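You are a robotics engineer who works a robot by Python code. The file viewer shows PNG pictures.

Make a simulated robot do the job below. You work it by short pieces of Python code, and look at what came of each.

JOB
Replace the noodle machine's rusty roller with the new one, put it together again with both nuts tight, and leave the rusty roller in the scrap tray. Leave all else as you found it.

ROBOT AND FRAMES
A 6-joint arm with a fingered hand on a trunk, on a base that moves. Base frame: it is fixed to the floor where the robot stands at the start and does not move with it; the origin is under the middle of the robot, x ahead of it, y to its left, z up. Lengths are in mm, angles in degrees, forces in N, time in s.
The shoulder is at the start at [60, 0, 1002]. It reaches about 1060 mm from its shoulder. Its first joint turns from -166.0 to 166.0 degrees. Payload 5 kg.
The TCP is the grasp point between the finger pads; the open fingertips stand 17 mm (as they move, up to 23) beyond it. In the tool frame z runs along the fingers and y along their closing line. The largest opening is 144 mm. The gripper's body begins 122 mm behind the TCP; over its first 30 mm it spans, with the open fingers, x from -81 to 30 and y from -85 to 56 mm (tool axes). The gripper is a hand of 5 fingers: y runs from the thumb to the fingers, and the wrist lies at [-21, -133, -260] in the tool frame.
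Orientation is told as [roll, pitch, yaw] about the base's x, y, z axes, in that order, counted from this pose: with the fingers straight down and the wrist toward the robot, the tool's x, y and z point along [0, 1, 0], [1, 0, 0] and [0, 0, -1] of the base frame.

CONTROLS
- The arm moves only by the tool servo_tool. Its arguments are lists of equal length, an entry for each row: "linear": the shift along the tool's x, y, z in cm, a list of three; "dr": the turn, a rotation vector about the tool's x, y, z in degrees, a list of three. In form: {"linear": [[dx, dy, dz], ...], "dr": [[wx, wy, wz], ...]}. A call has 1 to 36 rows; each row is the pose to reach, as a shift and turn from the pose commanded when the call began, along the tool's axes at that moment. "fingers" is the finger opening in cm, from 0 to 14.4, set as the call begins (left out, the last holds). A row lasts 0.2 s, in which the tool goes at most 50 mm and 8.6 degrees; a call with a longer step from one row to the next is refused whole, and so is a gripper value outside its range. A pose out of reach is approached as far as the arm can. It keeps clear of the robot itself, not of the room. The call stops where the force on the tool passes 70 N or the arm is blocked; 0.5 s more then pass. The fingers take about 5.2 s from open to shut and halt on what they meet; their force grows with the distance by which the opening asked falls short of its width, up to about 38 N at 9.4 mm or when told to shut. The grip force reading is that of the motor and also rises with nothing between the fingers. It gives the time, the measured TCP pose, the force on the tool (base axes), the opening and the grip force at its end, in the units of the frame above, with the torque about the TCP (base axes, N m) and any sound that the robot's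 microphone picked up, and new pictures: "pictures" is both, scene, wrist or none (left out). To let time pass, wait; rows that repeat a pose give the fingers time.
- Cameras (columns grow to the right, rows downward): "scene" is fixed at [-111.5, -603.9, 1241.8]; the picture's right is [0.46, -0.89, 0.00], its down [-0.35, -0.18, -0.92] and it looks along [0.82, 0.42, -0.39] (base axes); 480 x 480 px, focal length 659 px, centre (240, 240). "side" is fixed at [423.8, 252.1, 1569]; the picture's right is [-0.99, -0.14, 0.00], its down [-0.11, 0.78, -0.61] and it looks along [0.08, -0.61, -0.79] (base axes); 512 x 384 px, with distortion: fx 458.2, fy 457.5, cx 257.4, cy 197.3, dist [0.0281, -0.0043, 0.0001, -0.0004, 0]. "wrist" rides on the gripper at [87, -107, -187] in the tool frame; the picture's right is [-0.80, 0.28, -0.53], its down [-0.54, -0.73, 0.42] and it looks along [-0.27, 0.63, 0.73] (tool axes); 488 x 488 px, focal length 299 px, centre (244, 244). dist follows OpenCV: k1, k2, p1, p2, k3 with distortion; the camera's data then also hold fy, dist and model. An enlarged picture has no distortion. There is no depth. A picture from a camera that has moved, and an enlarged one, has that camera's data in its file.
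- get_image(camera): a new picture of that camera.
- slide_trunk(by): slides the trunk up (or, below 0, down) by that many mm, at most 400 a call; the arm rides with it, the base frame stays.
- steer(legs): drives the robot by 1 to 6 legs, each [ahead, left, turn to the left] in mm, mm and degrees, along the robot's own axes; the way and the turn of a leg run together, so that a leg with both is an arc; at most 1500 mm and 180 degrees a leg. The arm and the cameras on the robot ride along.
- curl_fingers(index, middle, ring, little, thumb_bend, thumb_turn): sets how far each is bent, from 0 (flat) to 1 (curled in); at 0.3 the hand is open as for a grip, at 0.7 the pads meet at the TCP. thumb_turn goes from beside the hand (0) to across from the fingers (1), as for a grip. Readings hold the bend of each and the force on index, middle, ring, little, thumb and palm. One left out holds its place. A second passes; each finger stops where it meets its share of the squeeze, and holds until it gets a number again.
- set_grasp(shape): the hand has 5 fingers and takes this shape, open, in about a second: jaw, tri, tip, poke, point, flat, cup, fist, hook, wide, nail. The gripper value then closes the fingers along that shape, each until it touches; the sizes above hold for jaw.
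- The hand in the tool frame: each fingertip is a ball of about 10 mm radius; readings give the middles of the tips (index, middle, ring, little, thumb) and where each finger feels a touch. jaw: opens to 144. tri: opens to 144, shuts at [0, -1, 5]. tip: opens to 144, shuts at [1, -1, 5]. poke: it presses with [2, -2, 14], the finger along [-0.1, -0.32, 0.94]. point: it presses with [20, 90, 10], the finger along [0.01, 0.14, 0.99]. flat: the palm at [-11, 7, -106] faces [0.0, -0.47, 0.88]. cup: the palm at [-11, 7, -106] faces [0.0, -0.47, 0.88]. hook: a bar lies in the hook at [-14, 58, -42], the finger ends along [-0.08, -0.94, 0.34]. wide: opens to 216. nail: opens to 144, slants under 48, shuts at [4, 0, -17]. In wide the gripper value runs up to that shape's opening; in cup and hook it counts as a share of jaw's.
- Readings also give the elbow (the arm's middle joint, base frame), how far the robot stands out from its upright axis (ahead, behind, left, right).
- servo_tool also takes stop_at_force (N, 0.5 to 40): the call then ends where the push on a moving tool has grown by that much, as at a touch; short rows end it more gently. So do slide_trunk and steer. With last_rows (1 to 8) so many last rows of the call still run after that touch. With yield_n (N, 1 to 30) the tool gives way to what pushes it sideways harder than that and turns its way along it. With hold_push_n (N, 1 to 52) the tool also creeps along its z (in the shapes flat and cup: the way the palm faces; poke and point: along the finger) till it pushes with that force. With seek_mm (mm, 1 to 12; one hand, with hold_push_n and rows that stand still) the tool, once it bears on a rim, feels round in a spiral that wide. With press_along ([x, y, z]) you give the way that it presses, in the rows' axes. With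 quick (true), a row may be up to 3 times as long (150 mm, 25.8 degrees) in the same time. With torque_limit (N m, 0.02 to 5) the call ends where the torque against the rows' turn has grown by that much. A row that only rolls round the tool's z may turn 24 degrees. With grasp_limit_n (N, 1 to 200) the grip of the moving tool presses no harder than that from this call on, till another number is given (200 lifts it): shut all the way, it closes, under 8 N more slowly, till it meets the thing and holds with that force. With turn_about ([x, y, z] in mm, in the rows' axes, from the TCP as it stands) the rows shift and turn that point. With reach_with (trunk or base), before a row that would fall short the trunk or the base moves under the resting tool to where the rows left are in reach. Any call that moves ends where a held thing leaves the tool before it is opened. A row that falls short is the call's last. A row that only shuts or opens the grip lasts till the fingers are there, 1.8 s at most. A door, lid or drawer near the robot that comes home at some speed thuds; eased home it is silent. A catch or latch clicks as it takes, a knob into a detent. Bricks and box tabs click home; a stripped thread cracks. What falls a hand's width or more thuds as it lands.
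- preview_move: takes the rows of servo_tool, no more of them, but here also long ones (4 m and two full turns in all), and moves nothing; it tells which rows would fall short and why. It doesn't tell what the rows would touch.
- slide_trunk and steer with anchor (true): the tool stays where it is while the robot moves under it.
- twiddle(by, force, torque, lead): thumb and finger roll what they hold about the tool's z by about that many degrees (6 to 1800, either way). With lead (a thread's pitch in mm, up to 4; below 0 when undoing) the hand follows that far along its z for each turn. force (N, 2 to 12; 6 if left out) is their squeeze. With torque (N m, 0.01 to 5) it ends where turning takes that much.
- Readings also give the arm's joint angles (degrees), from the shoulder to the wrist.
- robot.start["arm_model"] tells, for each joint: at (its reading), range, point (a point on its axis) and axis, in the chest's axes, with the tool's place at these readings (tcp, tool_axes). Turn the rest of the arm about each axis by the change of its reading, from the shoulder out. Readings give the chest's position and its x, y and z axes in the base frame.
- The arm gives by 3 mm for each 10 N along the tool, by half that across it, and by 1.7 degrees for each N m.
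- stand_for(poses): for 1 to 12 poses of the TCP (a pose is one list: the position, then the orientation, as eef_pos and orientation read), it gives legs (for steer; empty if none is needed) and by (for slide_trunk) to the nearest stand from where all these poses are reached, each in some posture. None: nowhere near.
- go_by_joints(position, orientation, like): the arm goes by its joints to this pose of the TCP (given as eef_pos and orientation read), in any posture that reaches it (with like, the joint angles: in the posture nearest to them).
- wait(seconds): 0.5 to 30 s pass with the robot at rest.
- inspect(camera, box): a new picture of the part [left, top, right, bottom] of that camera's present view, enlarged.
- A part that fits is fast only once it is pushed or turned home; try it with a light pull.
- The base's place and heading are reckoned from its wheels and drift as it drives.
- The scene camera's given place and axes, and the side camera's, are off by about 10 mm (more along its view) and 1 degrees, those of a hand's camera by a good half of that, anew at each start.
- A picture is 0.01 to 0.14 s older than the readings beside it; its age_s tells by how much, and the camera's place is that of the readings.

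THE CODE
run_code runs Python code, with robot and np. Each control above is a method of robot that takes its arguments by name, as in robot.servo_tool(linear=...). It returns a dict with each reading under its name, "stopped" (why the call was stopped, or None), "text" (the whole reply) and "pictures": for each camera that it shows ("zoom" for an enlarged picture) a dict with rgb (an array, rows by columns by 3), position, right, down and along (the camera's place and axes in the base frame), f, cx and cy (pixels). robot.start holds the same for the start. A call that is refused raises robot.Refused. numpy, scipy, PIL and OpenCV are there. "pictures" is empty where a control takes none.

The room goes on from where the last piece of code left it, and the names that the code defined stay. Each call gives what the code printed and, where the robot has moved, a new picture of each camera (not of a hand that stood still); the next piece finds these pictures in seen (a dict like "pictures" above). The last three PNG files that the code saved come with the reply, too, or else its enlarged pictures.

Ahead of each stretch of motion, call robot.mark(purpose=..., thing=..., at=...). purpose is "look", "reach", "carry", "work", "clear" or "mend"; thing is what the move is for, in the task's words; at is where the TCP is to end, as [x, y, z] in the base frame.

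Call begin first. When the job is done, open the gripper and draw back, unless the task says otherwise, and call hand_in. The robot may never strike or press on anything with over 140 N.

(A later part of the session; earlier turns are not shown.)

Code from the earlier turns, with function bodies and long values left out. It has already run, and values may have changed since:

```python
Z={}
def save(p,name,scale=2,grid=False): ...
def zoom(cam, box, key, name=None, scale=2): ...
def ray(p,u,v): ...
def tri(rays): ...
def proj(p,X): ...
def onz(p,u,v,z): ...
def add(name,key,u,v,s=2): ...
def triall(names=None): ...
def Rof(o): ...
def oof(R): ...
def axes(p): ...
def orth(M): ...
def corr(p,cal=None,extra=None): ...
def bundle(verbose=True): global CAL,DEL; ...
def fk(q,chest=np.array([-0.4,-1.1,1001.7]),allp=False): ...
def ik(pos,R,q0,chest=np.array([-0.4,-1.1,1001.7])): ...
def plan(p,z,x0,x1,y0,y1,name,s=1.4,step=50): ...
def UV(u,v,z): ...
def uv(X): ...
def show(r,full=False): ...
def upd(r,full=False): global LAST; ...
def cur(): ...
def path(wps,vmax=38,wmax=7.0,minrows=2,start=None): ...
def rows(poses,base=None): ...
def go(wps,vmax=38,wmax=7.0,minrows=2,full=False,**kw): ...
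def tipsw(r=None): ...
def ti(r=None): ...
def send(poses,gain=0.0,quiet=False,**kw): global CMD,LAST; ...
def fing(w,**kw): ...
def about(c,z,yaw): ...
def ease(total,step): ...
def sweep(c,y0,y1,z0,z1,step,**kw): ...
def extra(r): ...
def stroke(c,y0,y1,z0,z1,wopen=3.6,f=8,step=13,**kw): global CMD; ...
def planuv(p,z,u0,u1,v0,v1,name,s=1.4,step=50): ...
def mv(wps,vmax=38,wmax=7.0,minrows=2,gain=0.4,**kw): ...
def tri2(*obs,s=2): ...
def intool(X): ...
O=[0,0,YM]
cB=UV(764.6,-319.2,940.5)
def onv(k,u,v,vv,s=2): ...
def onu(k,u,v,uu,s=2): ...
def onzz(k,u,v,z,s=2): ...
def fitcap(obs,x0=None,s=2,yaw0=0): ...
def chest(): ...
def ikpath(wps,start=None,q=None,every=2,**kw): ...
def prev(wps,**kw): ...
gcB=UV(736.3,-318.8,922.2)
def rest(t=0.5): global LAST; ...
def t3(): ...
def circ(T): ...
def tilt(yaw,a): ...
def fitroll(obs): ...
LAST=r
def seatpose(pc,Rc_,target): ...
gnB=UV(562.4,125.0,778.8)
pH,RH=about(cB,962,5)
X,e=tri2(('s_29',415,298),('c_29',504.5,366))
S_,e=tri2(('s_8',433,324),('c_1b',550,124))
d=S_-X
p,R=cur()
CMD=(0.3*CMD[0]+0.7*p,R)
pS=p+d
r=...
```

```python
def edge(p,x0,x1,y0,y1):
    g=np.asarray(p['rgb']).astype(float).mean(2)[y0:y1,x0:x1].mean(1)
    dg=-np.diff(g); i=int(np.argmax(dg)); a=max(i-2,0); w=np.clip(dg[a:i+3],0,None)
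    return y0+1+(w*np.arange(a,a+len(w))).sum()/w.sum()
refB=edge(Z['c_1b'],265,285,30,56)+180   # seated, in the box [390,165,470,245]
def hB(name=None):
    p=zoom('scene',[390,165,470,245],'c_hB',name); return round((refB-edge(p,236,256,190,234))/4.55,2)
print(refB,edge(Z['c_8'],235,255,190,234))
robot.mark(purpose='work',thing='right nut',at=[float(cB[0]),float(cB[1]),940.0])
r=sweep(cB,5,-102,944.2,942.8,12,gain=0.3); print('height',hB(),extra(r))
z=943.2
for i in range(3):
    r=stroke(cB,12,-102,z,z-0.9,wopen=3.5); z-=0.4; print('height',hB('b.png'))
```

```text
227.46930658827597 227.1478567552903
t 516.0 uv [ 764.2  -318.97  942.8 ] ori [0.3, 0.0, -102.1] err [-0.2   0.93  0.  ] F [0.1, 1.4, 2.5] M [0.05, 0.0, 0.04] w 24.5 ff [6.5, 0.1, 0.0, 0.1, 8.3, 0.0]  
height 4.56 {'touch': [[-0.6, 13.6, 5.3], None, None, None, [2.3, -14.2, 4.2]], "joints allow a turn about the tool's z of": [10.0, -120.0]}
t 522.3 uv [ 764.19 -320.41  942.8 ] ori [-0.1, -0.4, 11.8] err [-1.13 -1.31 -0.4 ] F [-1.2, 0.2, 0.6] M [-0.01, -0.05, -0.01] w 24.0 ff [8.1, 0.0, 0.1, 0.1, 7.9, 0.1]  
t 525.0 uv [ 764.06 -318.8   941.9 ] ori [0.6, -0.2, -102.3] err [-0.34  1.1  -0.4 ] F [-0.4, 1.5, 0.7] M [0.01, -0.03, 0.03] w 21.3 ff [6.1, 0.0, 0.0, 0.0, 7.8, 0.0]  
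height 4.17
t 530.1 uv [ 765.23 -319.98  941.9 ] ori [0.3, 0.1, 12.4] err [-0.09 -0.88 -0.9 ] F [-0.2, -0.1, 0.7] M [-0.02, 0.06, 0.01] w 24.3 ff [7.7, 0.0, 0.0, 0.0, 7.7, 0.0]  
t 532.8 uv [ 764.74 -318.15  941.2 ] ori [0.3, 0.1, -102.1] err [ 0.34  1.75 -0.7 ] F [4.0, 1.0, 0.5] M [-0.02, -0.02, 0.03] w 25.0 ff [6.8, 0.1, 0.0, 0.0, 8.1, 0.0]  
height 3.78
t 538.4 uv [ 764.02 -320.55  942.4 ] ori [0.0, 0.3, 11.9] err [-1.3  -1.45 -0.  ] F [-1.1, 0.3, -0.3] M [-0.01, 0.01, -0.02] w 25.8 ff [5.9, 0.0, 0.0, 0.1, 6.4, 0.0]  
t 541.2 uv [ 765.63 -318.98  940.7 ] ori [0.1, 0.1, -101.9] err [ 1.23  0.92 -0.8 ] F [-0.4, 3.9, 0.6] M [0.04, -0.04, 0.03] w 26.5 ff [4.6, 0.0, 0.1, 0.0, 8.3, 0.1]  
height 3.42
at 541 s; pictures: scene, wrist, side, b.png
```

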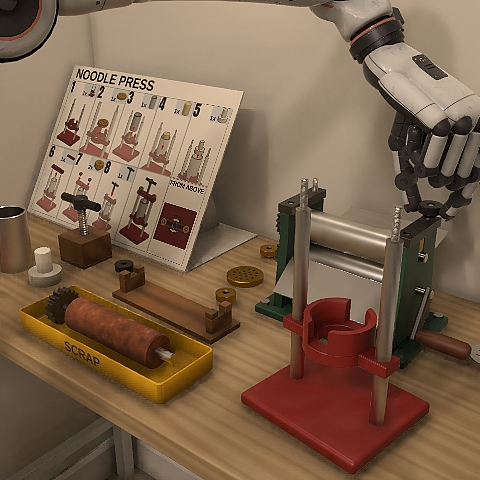

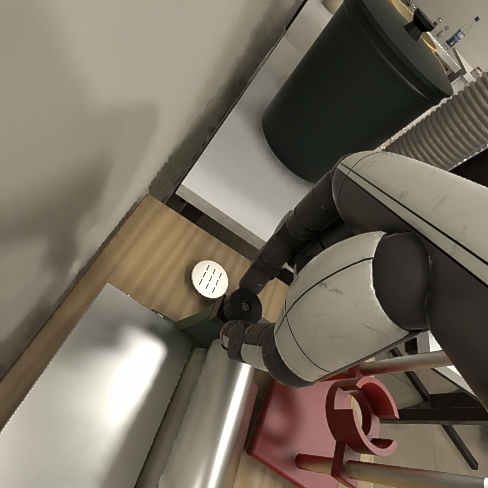

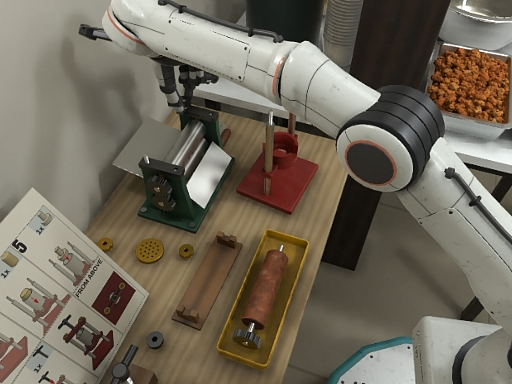

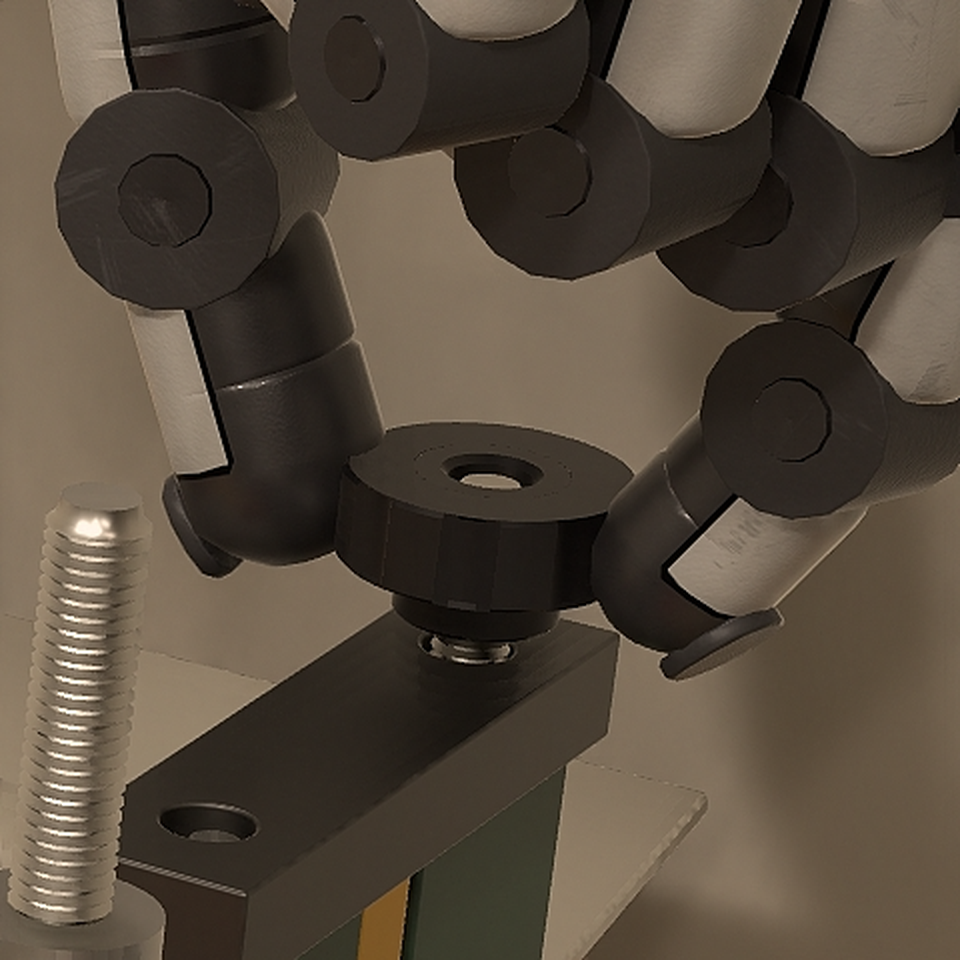

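```python
h=3.42
for i in range(9):
    if h<0.47: break
    z=max(941.3,939.2+h)
    r=stroke(cB,12,-102,z,z-0.5,wopen=3.5); h0=h; h=hB('b.png'); print('height',h)
    if h0-h<0.2: break
```

```text
t 547.2 uv [ 763.88 -320.88  942.8 ] ori [-0.3, 0.2, 11.9] err [-1.44 -1.78  0.18] F [-0.3, 0.6, -0.6] M [0.01, -0.01, 0.05] w 25.6 ff [6.6, 0.1, 0.0, 0.1, 7.4, 0.0]  
t 549.8 uv [ 765.43 -319.02  942.4 ] ori [0.3, 0.1, -101.8] err [1.03 0.88 0.28] F [0.1, 0.5, 0.4] M [0.02, -0.01, 0.02] w 24.6 ff [6.4, 0.0, 0.0, 0.1, 8.1, 0.0]  
height 3.06
t 555.2 uv [ 765.35 -320.57  942.9 ] ori [0.1, 0.1, 11.9] err [ 0.03 -1.47  0.64] F [0.4, -0.1, -0.4] M [-0.01, -0.03, -0.03] w 22.2 ff [7.4, 0.0, 0.0, 0.0, 6.9, 0.0]  
t 557.9 uv [ 764.87 -317.81  942.3 ] ori [0.0, -0.2, -102.2] err [0.47 2.09 0.54] F [0.5, 1.2, -0.2] M [0.02, 0.01, 0.0] w 22.3 ff [5.4, 0.1, 0.0, 0.1, 7.3, 0.0]  
height 2.66
t 563.1 uv [ 764.55 -320.64  940.  ] ori [-0.1, 0.2, 11.9] err [-0.77 -1.54 -1.86] F [0.3, 0.8, 0.0] M [-0.06, -0.03, 0.0] w 24.0 ff [7.6, 0.0, 0.1, 0.1, 7.0, 0.0]  
t 565.7 uv [ 764.1 -319.5  941.3] ori [0.3, 0.0, -101.7] err [-0.29  0.39 -0.06] F [0.8, 2.3, 0.5] M [-0.04, -0.01, 0.06] w 24.0 ff [6.6, 0.1, 0.1, 0.0, 8.1, 0.0]  
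height 2.26
t 570.9 uv [ 765.37 -320.67  940.3 ] ori [0.2, 0.2, 12.0] err [ 0.05 -1.57 -1.16] F [1.4, -1.0, 0.3] M [-0.01, -0.02, 0.01] w 24.4 ff [8.1, 0.0, 0.0, 0.1, 6.2, 0.0]  
t 573.7 uv [ 764.26 -319.27  941.5 ] ori [-0.1, 0.0, -101.9] err [-0.14  0.63  0.54] F [0.8, 0.6, -0.2] M [0.02, -0.02, 0.02] w 23.7 ff [6.2, 0.1, 0.0, 0.0, 7.7, 0.0]  
height 1.87
t 578.9 uv [ 765.83 -319.45  941.4 ] ori [0.1, 0.1, 11.7] err [ 0.51 -0.35  0.1 ] F [-0.5, -0.2, -0.2] M [0.01, 0.04, 0.01] w 23.4 ff [7.4, 0.0, 0.0, 0.0, 7.9, 0.0]  
t 581.6 uv [ 765.39 -318.31  940.  ] ori [0.0, 0.2, -101.9] err [ 0.99  1.58 -0.8 ] F [1.3, 0.9, 0.1] M [0.0, 0.02, 0.03] w 23.6 ff [7.3, 0.0, 0.0, 0.0, 8.5, 0.1]  
height 1.51
t 587.7 uv [ 765.05 -319.61  940.9 ] ori [0.3, 0.2, 11.8] err [-0.27 -0.51 -0.4 ] F [1.1, 2.0, 0.5] M [0.03, -0.01, -0.01] w 26.0 ff [7.0, 0.0, 0.0, 0.0, 6.2, 0.1]  
t 590.3 uv [ 765.11 -319.91  941.2 ] ori [0.3, -0.1, -101.6] err [ 0.71 -0.01  0.4 ] F [-0.7, 2.7, -0.7] M [0.0, -0.01, 0.04] w 25.3 ff [4.8, 0.0, 0.0, 0.0, 7.8, 0.0]  
height 1.13
t 595.7 uv [ 764.92 -319.03  942.4 ] ori [0.0, 0.0, 12.0] err [-0.4   0.07  1.1 ] F [-0.3, -0.4, 0.4] M [-0.02, -0.01, 0.05] w 26.8 ff [7.6, 0.0, 0.1, 0.0, 7.8, 0.0]  
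t 598.4 uv [ 764.73 -319.58  941.9 ] ori [0.2, -0.1, -102.2] err [0.33 0.32 1.1 ] F [1.7, 1.6, 0.9] M [0.01, 0.01, 0.04] w 25.7 ff [6.5, 0.1, 0.0, 0.0, 8.2, 0.1]  
height 0.71
t 604.0 uv [ 765.79 -319.25  941.3 ] ori [0.1, 0.3, 11.9] err [ 0.47 -0.15  0.  ] F [2.9, -0.9, -0.2] M [-0.01, -0.06, -0.03] w 20.3 ff [9.9, 0.0, 0.1, 0.1, 7.2, 0.0]  
t 606.8 uv [ 763.71 -321.02  941.8 ] ori [0.3, -0.1, -102.2] err [-0.69 -1.12  1.  ] F [2.1, 1.8, -0.1] M [0.03, -0.01, 0.02] w 22.0 ff [6.9, 0.0, 0.0, 0.0, 9.1, 0.1]  
height 0.37
at 607 s; pictures: scene, wrist, side, b.png
```

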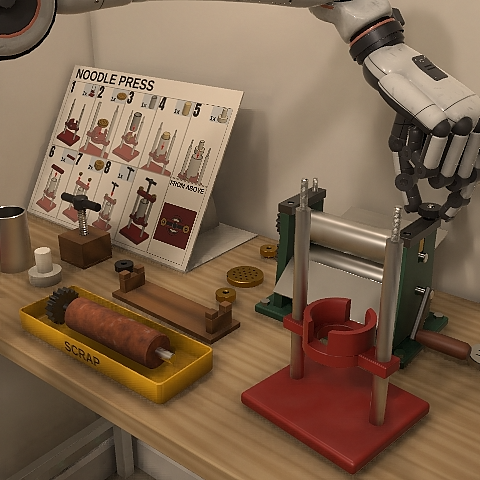

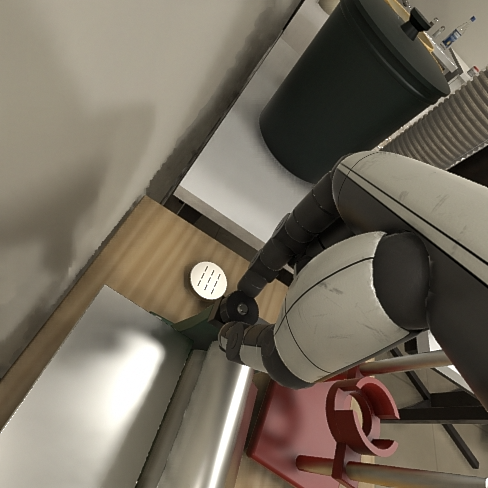

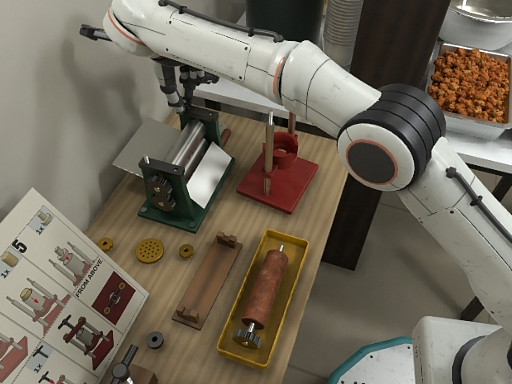

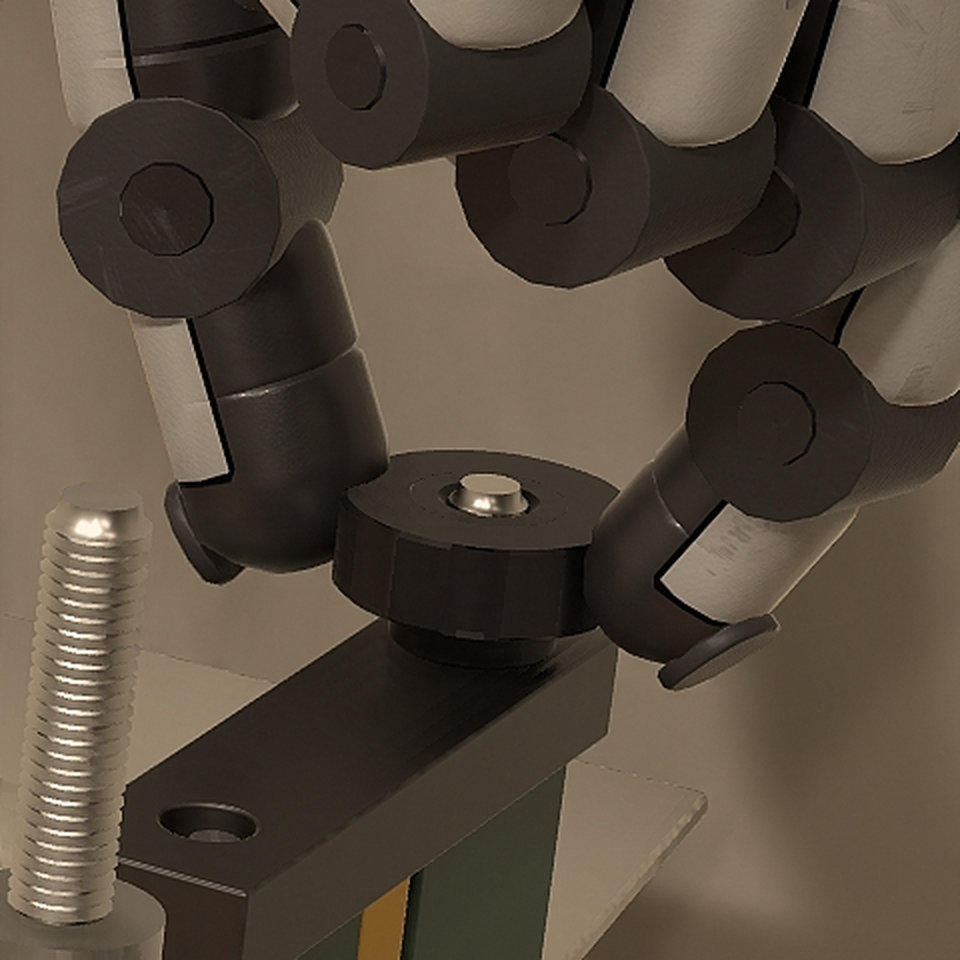

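```python
cB=UV(764.7,-319.2,940.5)
r=stroke(cB,12,-102,940.3,939.8,wopen=3.5,f=22,step=7,torque_limit=0.3); print(extra(r)); ti(); print('height',hB('b.png'))
zoom('wrist',[170,230,320,380],'w38_a','c.png')
```

```text
t 611.9 uv [ 766.2  -318.76  940.2 ] ori [-0.1, 0.0, 12.4] err [ 0.77  0.34 -0.1 ] F [1.4, -0.1, -0.8] M [-0.02, -0.06, 0.01] w 23.3 ff [21.0, 0.0, 0.0, 0.0, 19.5, 0.1]  
t 615.9 uv [ 765.9  -318.82  940.  ] ori [0.2, 0.0, -102.2] err [1.4  1.08 0.2 ] F [1.6, 3.6, -0.2] M [0.02, -0.04, 0.03] w 22.5 ff [19.0, 0.0, 0.1, 0.0, 21.8, 0.0]  
{'touch': [[-0.6, 14.2, 5.7], None, None, None, [1.8, -15.3, 5.1]], "joints allow a turn about the tool's z of": [10.0, -120.0]}
tips tool [0.3, 20.8, 5.5] [0.0, -23.6, 4.2] uv [ 766.11 -339.62  934.5 ] [ 766.04 -295.22  935.8 ]
height -0.04
at 616 s; pictures: scene, wrist, side, b.png, c.png
```

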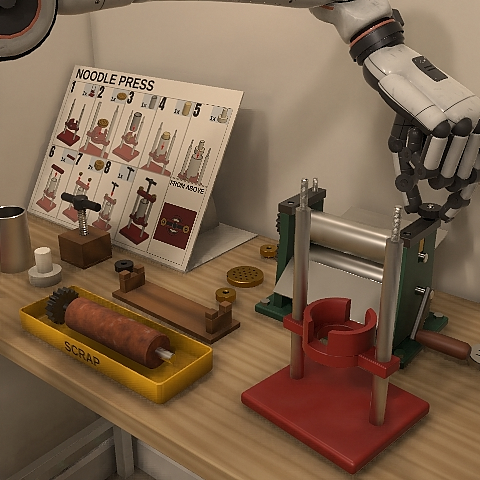

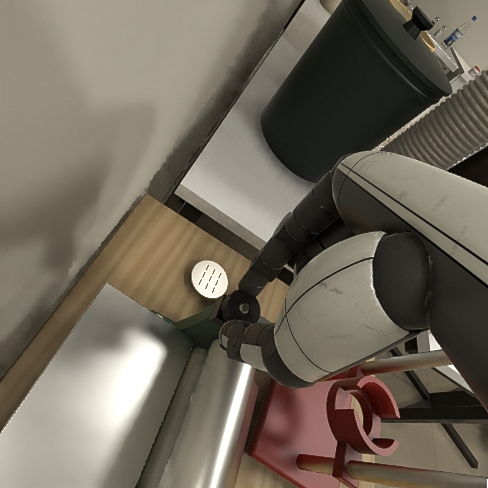

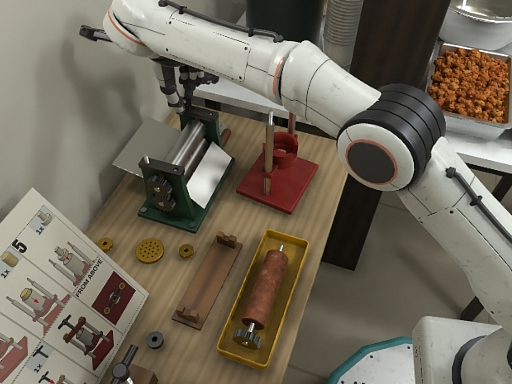

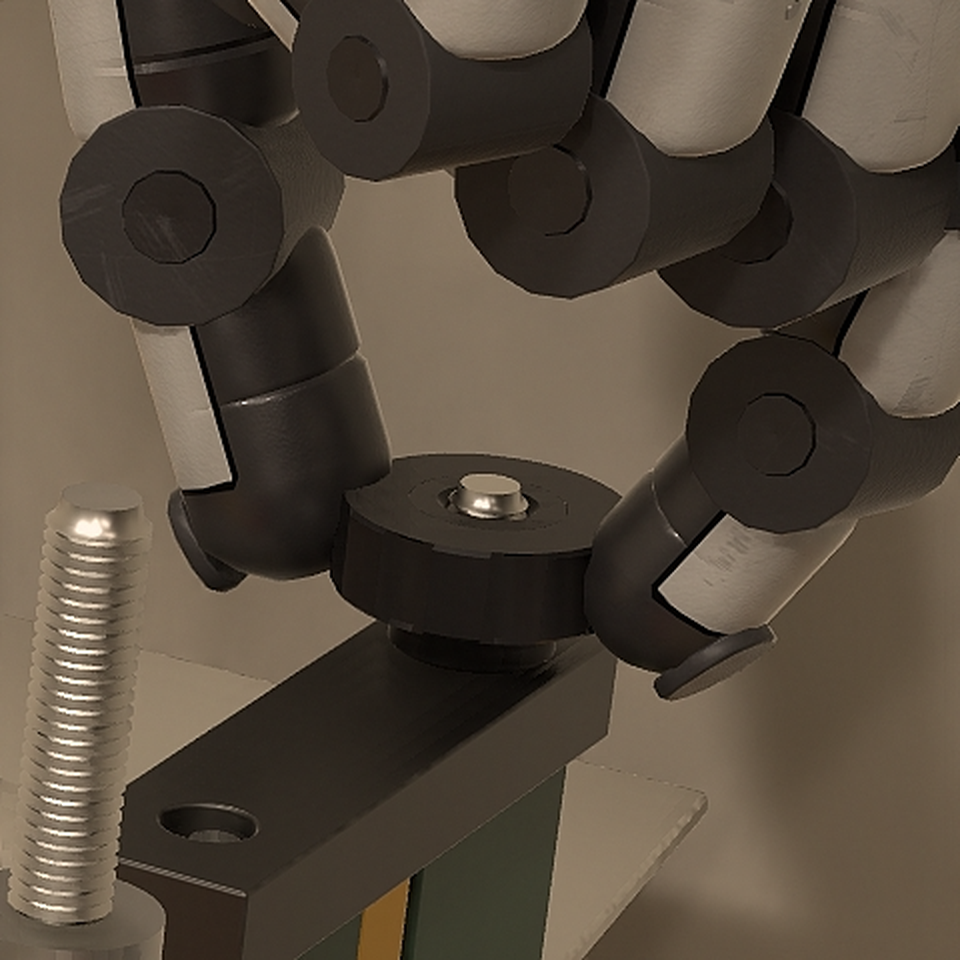

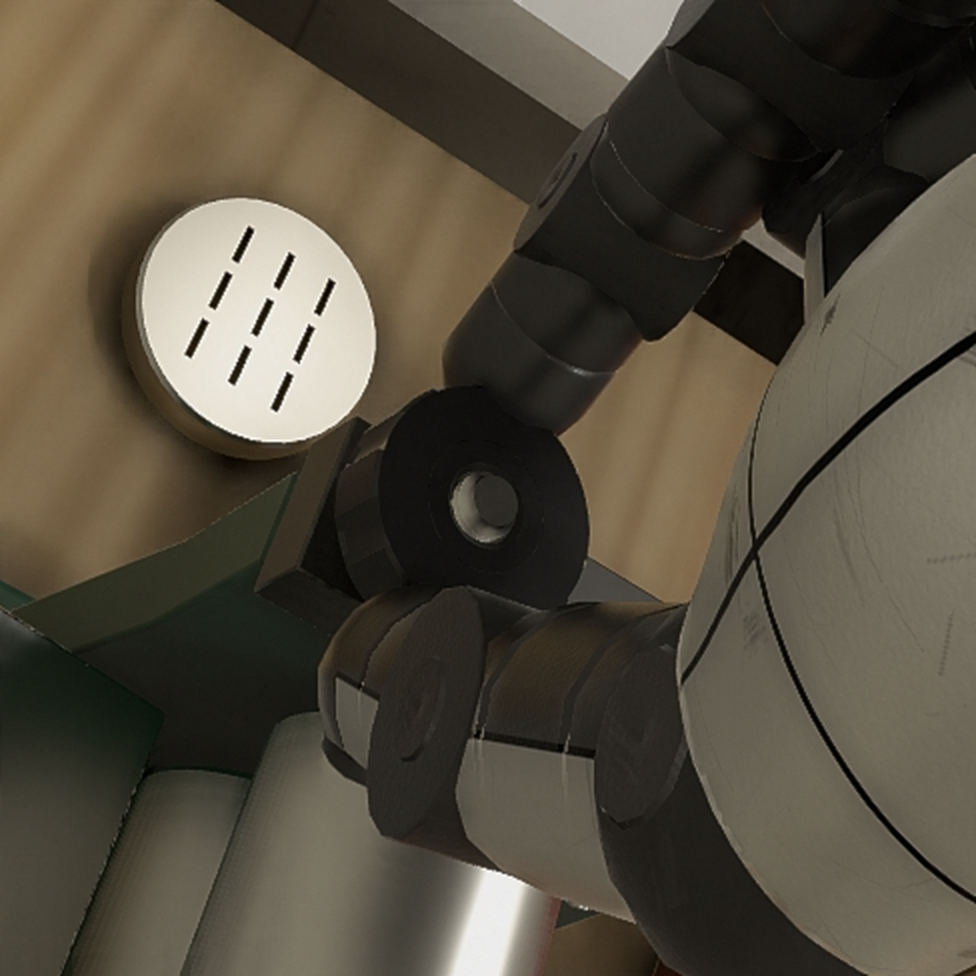

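```python
r=stroke(cB,-15,-102,940.4,939.8,wopen=3.5,f=22,step=5,torque_limit=0.3); print(extra(r)); ti(); print('height',hB('b.png'))
zoom('wrist',[170,230,320,380],'w39_a','c.png')
```

```text
t 621.3 uv [ 764.97 -321.16  940.5 ] ori [-0.1, 0.0, -15.0] err [-0.42 -1.73  0.1 ] F [2.5, -0.5, 0.0] M [-0.03, -0.1, 0.02] w 21.3 ff [22.2, 0.0, 0.1, 0.0, 19.3, 0.0]  
t 626.8 uv [ 760.5  -319.86  939.5 ] ori [-0.6, 0.1, -99.8] err [0. 0. 0.] F [-5.9, 2.1, 0.7] M [-0.02, 0.02, 0.35] w 21.2 ff [20.0, 0.1, 0.0, 0.1, 22.4, 0.0] stopped in row 19: the torque grew by the amount asked; the commanded pose is now the measured one 
{'touch': [[-0.2, 13.6, 5.1], None, None, None, [-1.3, -14.6, 4.4]], "joints allow a turn about the tool's z of": [10.0, -120.0], 'stopped in row 19': 'the torque grew by the amount asked; the commanded pose is now the measured one'}
tips tool [1.0, 19.9, 5.4] [-2.4, -23.5, 3.9] uv [ 762.17 -339.7   934.06] [ 757.2  -296.45  935.67]
height -0.2
at 627 s; pictures: scene, wrist, side, b.png, c.png
```

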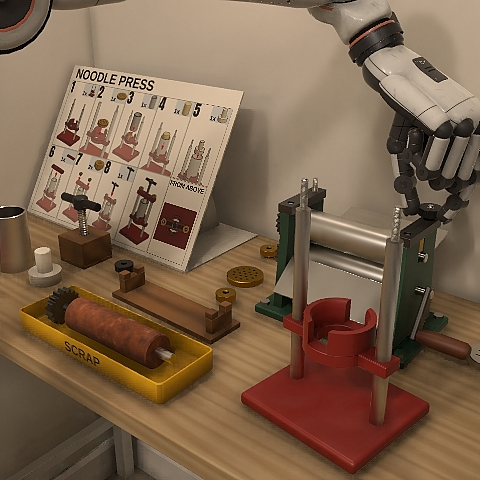

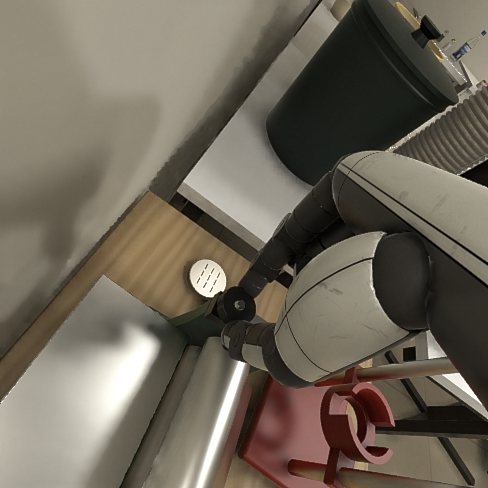

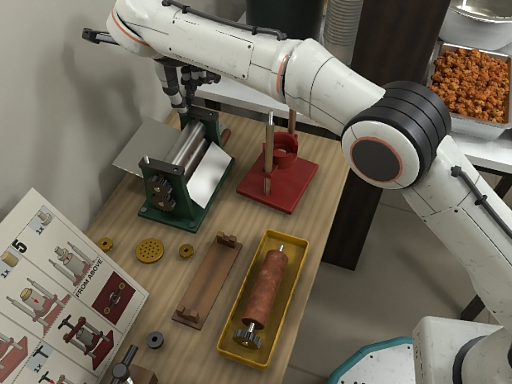

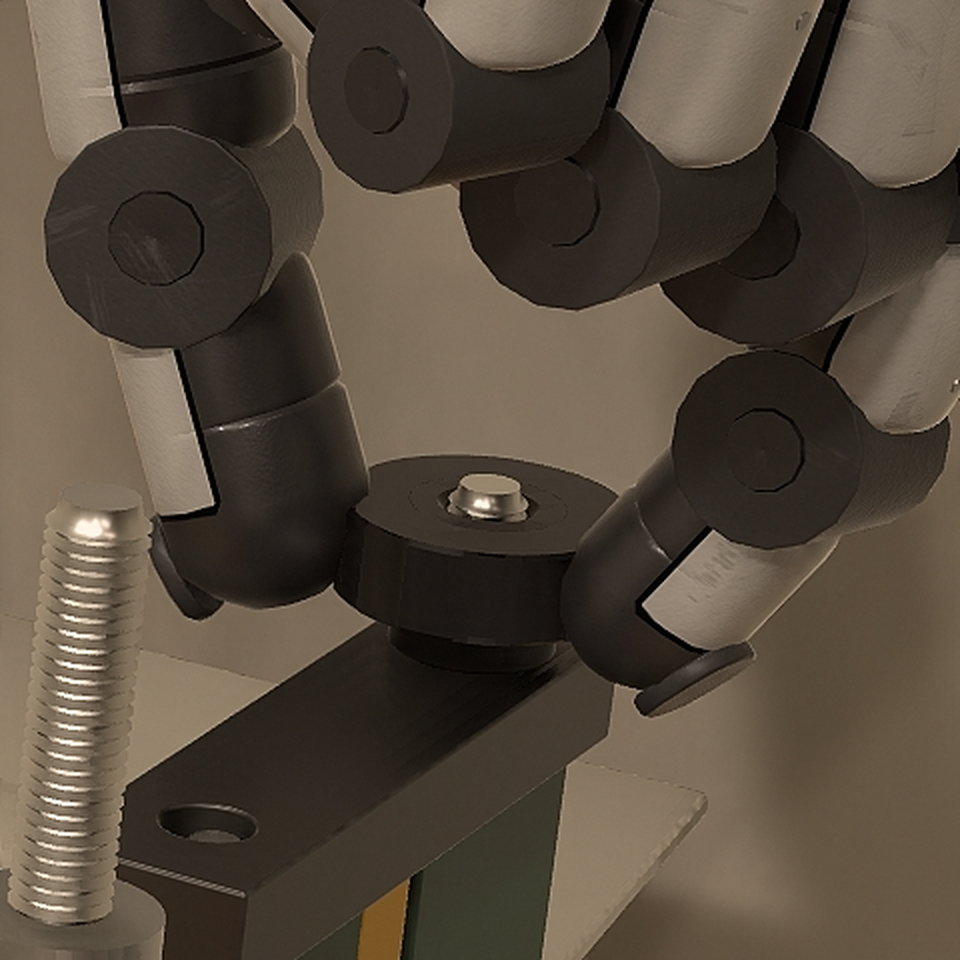

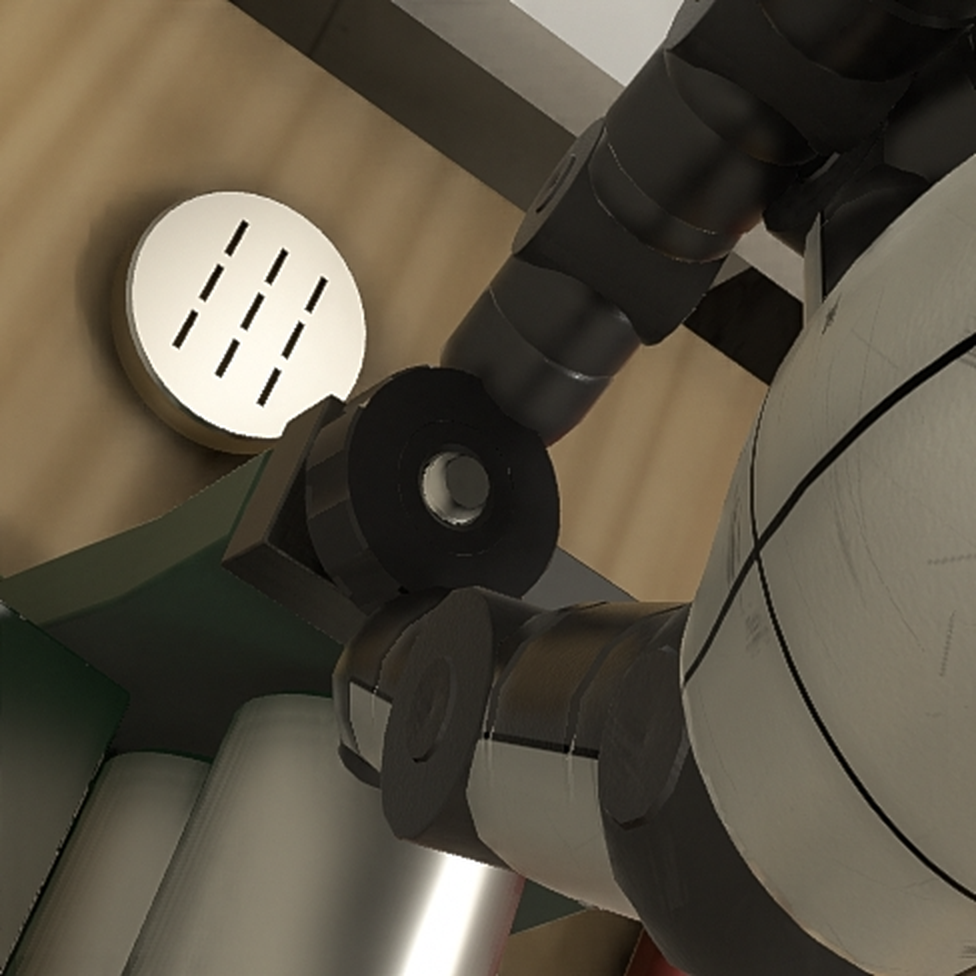

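```python
Z['c_prev']=Z['c_hB']
r=stroke(cB,-62,-98,940.2,940.0,wopen=3.5,f=36,step=3.5,torque_limit=0.45); print(extra(r)); ti(); print('height',hB('b.png'))
zoom('wrist',[170,230,320,380],'w39_a','c.png')
```

```text
Traceback (most recent call last):
  File "code64", line 3, in <module>
    r=stroke(cB,-62,-98,940.2,940.0,wopen=3.5,f=36,step=3.5,torque_limit=0.45); print(extra(r)); ti(); print('height',hB('b.png'))
  File "code18", line 15, in stroke
    r=sweep(c,yc,y0,CMD[0][2],z0,20,quiet=True)
  File "code17", line 30, in sweep
    return send([about(c,z0+(z1-z0)*a,y0+(y1-y0)*a) for a in t],**kw)
  File "code17", line 9, in send
    r=robot.servo_tool(**rows(poses,CMD),**kw); LAST=r
Refused: row 1 steps farther than a row can; nothing moved
at 629 s; pictures: scene, wrist, side
```

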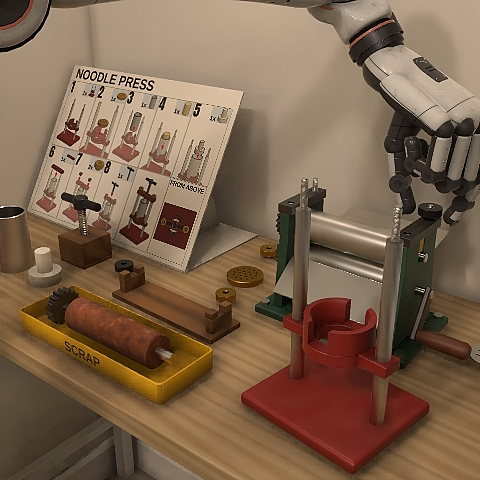

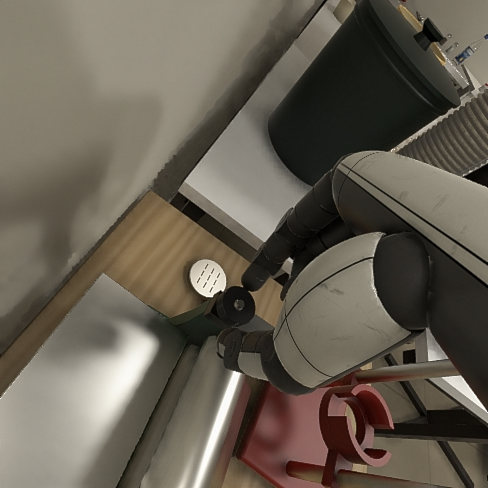

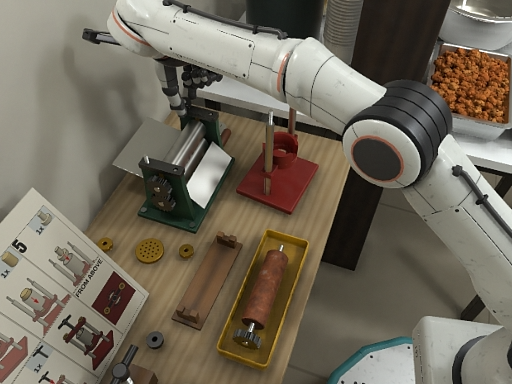

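```python
print(uv(cur()[0]),LAST['orientation'])
CMD=(0.4*CMD[0]+0.6*cur()[0],cur()[1])
mv([about(cB,940.2,-62)],wmax=7.5,gain=0.4)
r=fing(0,grasp_limit_n=36,gain=0.3); ti(); print('height',hB('a.png'))
r=sweep(cB,-62,-96,940.2,940.0,3.5,torque_limit=0.45); print(extra(r)); ti(); print('height',hB('b.png'))
```

```text
[ 759.99 -319.86  939.6 ] [-0.9, 0.2, -99.1]
t 631.0 uv [ 766.64 -320.4   939.6 ] ori [0.3, -0.5, -63.3] err [ 1.65 -0.54 -0.6 ] F [0.0, -0.7, -0.1] M [0.01, 0.0, 0.0] w 35.1 ff [0.1, 0.1, 0.0, 0.0, 0.0, 0.0]  
t 632.5 uv [ 765.31 -320.38  940.  ] ori [0.3, -0.5, -63.4] err [-0.34 -0.3   0.04] F [0.6, 0.5, 0.1] M [0.0, -0.04, 0.0] w 19.2 ff [34.6, 0.0, 0.1, 0.0, 34.5, 0.0]  
tips tool [2.1, 18.0, 6.1] [-1.5, -23.4, 3.8] uv [ 778.22 -333.18  934.07] [ 749.61 -303.01  935.99]
height -0.2
t 636.0 uv [ 765.55 -320.53  940.1 ] ori [0.6, -0.3, -86.2] err [0. 0. 0.] F [1.1, -1.9, 0.5] M [0.0, -0.04, 0.5] w 17.8 ff [40.4, 0.0, 0.0, 0.0, 38.4, 0.0] stopped in row 10: the torque grew by the amount asked; the commanded pose is now the measured one 
{'touch': [[-1.0, 11.7, 6.2], None, None, None, [-0.6, -16.8, 4.5]], "joints allow a turn about the tool's z of": [20.0, -110.0], 'stopped in row 10': 'the torque grew by the amount asked; the commanded pose is now the measured one'}
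tips tool [1.0, 18.2, 5.9] [-1.9, -24.1, 4.4] uv [ 771.5  -337.79  934.31] [ 757.25 -297.85  935.55]
height -0.23
at 636 s; pictures: scene, wrist, side, a.png, b.png
```

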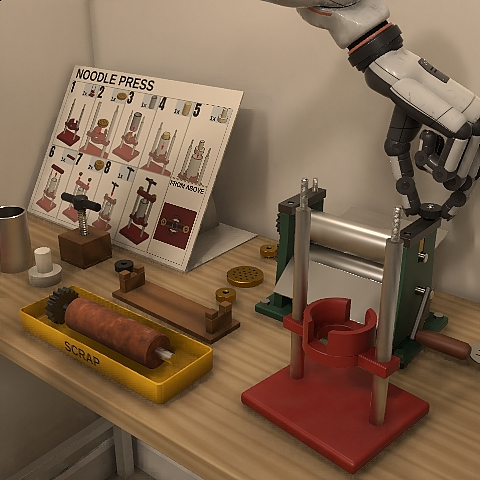

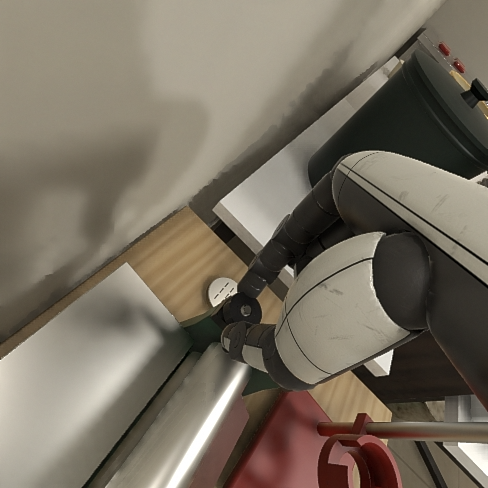

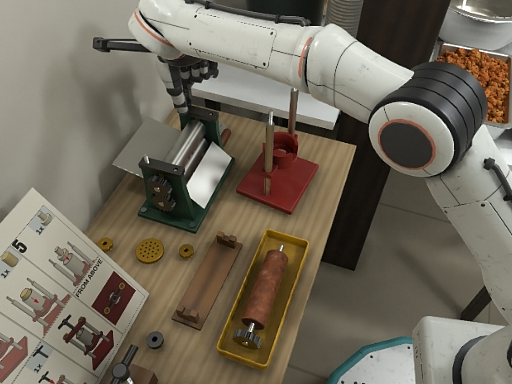

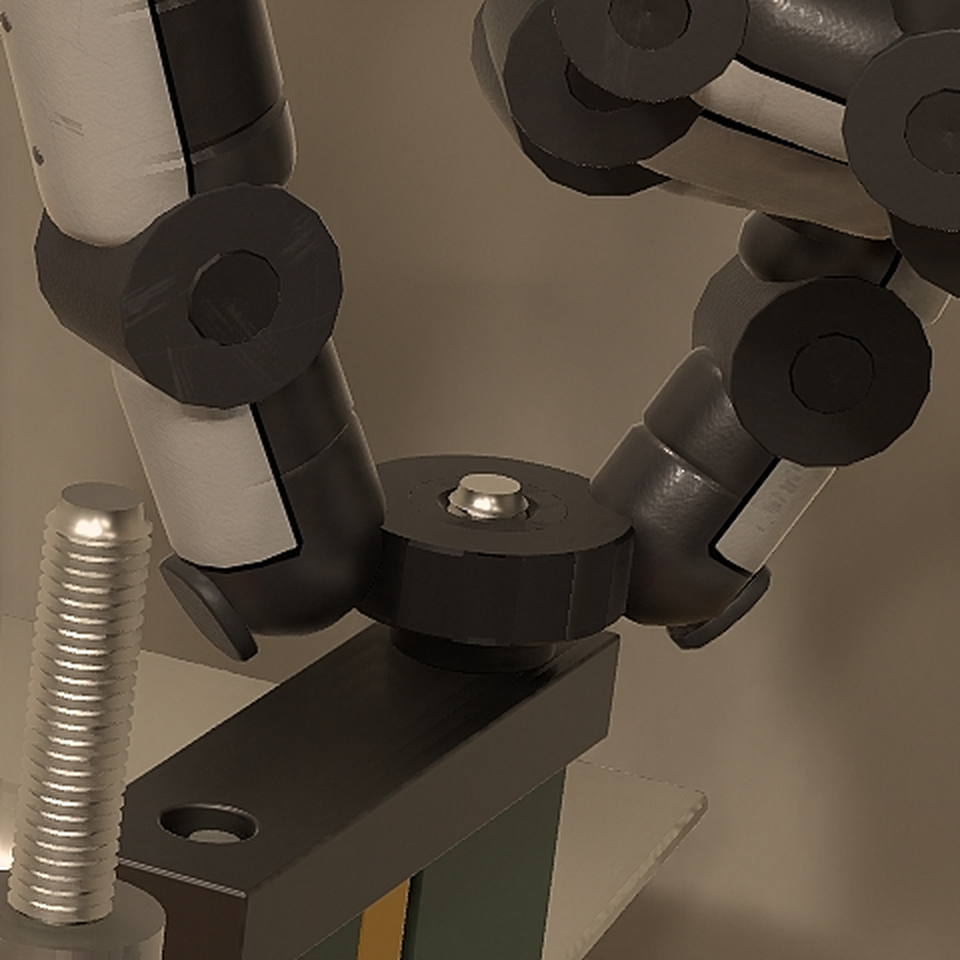

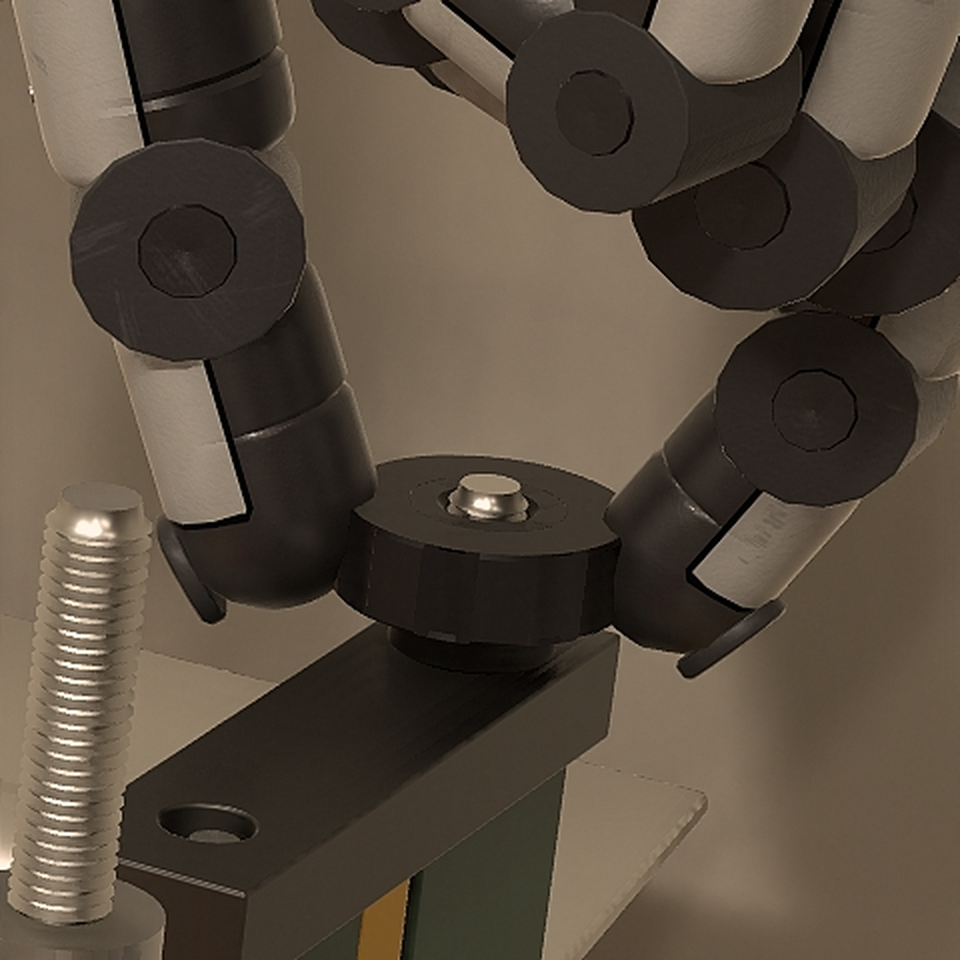

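```python
robot.mark(purpose='clear',thing='right nut',at=[float(cB[0]),float(cB[1]),985.0])
fing(4.0,gain=0.5); print('height',hB('a.png'))
gnA=UV(635.0,118.8,779.0)
robot.mark(purpose='reach',thing='left nut',at=[float(x) for x in gnA])
mv([(UV(764.5,-319,975),[0,0,-85]),(UV(720,-170,995),[0,0,-52]),(UV(655,40,940),[0,0,-18]),(gnA+UV(0,-3,75),O),(gnA+[0,0,22],O)],vmax=36,gain=0.6)
r=mv([(gnA,O)],vmax=10,gain=0.5); ti()
zoom('wrist',[170,230,320,380],'w40_a','c.png')
zoom('scene',[60,210,170,320],'c_31','b.png')
```

```text
t 637.5 uv [ 765.74 -319.98  940.1 ] ori [0.5, -0.2, -87.1] err [0.19 0.55 0.  ] F [0.6, 1.3, 0.4] M [-0.01, 0.01, 0.0] w 42.3 ff [0.0, 0.0, 0.1, 0.0, 0.1, 0.0]  
height -0.07
t 642.4 uv [639.95 118.81 800.2 ] ori [0.1, 0.1, -12.4] err [ 4.95  0.01 -0.8 ] F [-0.8, -0.1, 0.0] M [0.05, 0.0, 0.03] w 42.0 ff [0.1, 0.0, 0.1, 0.0, 0.0, 0.0]  
t 643.9 uv [636.   119.62 779.4 ] ori [0.0, 0.2, -11.8] err [1.   0.82 0.4 ] F [0.2, -0.9, 0.3] M [0.01, -0.02, -0.02] w 42.0 ff [0.0, 0.1, 0.1, 0.1, 0.0, 0.0]  
tips tool [-0.1, 31.0, 5.2] [0.2, -32.9, 3.8] uv [666.98 119.57 774.09] [603.09 119.76 775.71]
at 644 s; pictures: scene, wrist, side, a.png, c.png, b.png
```

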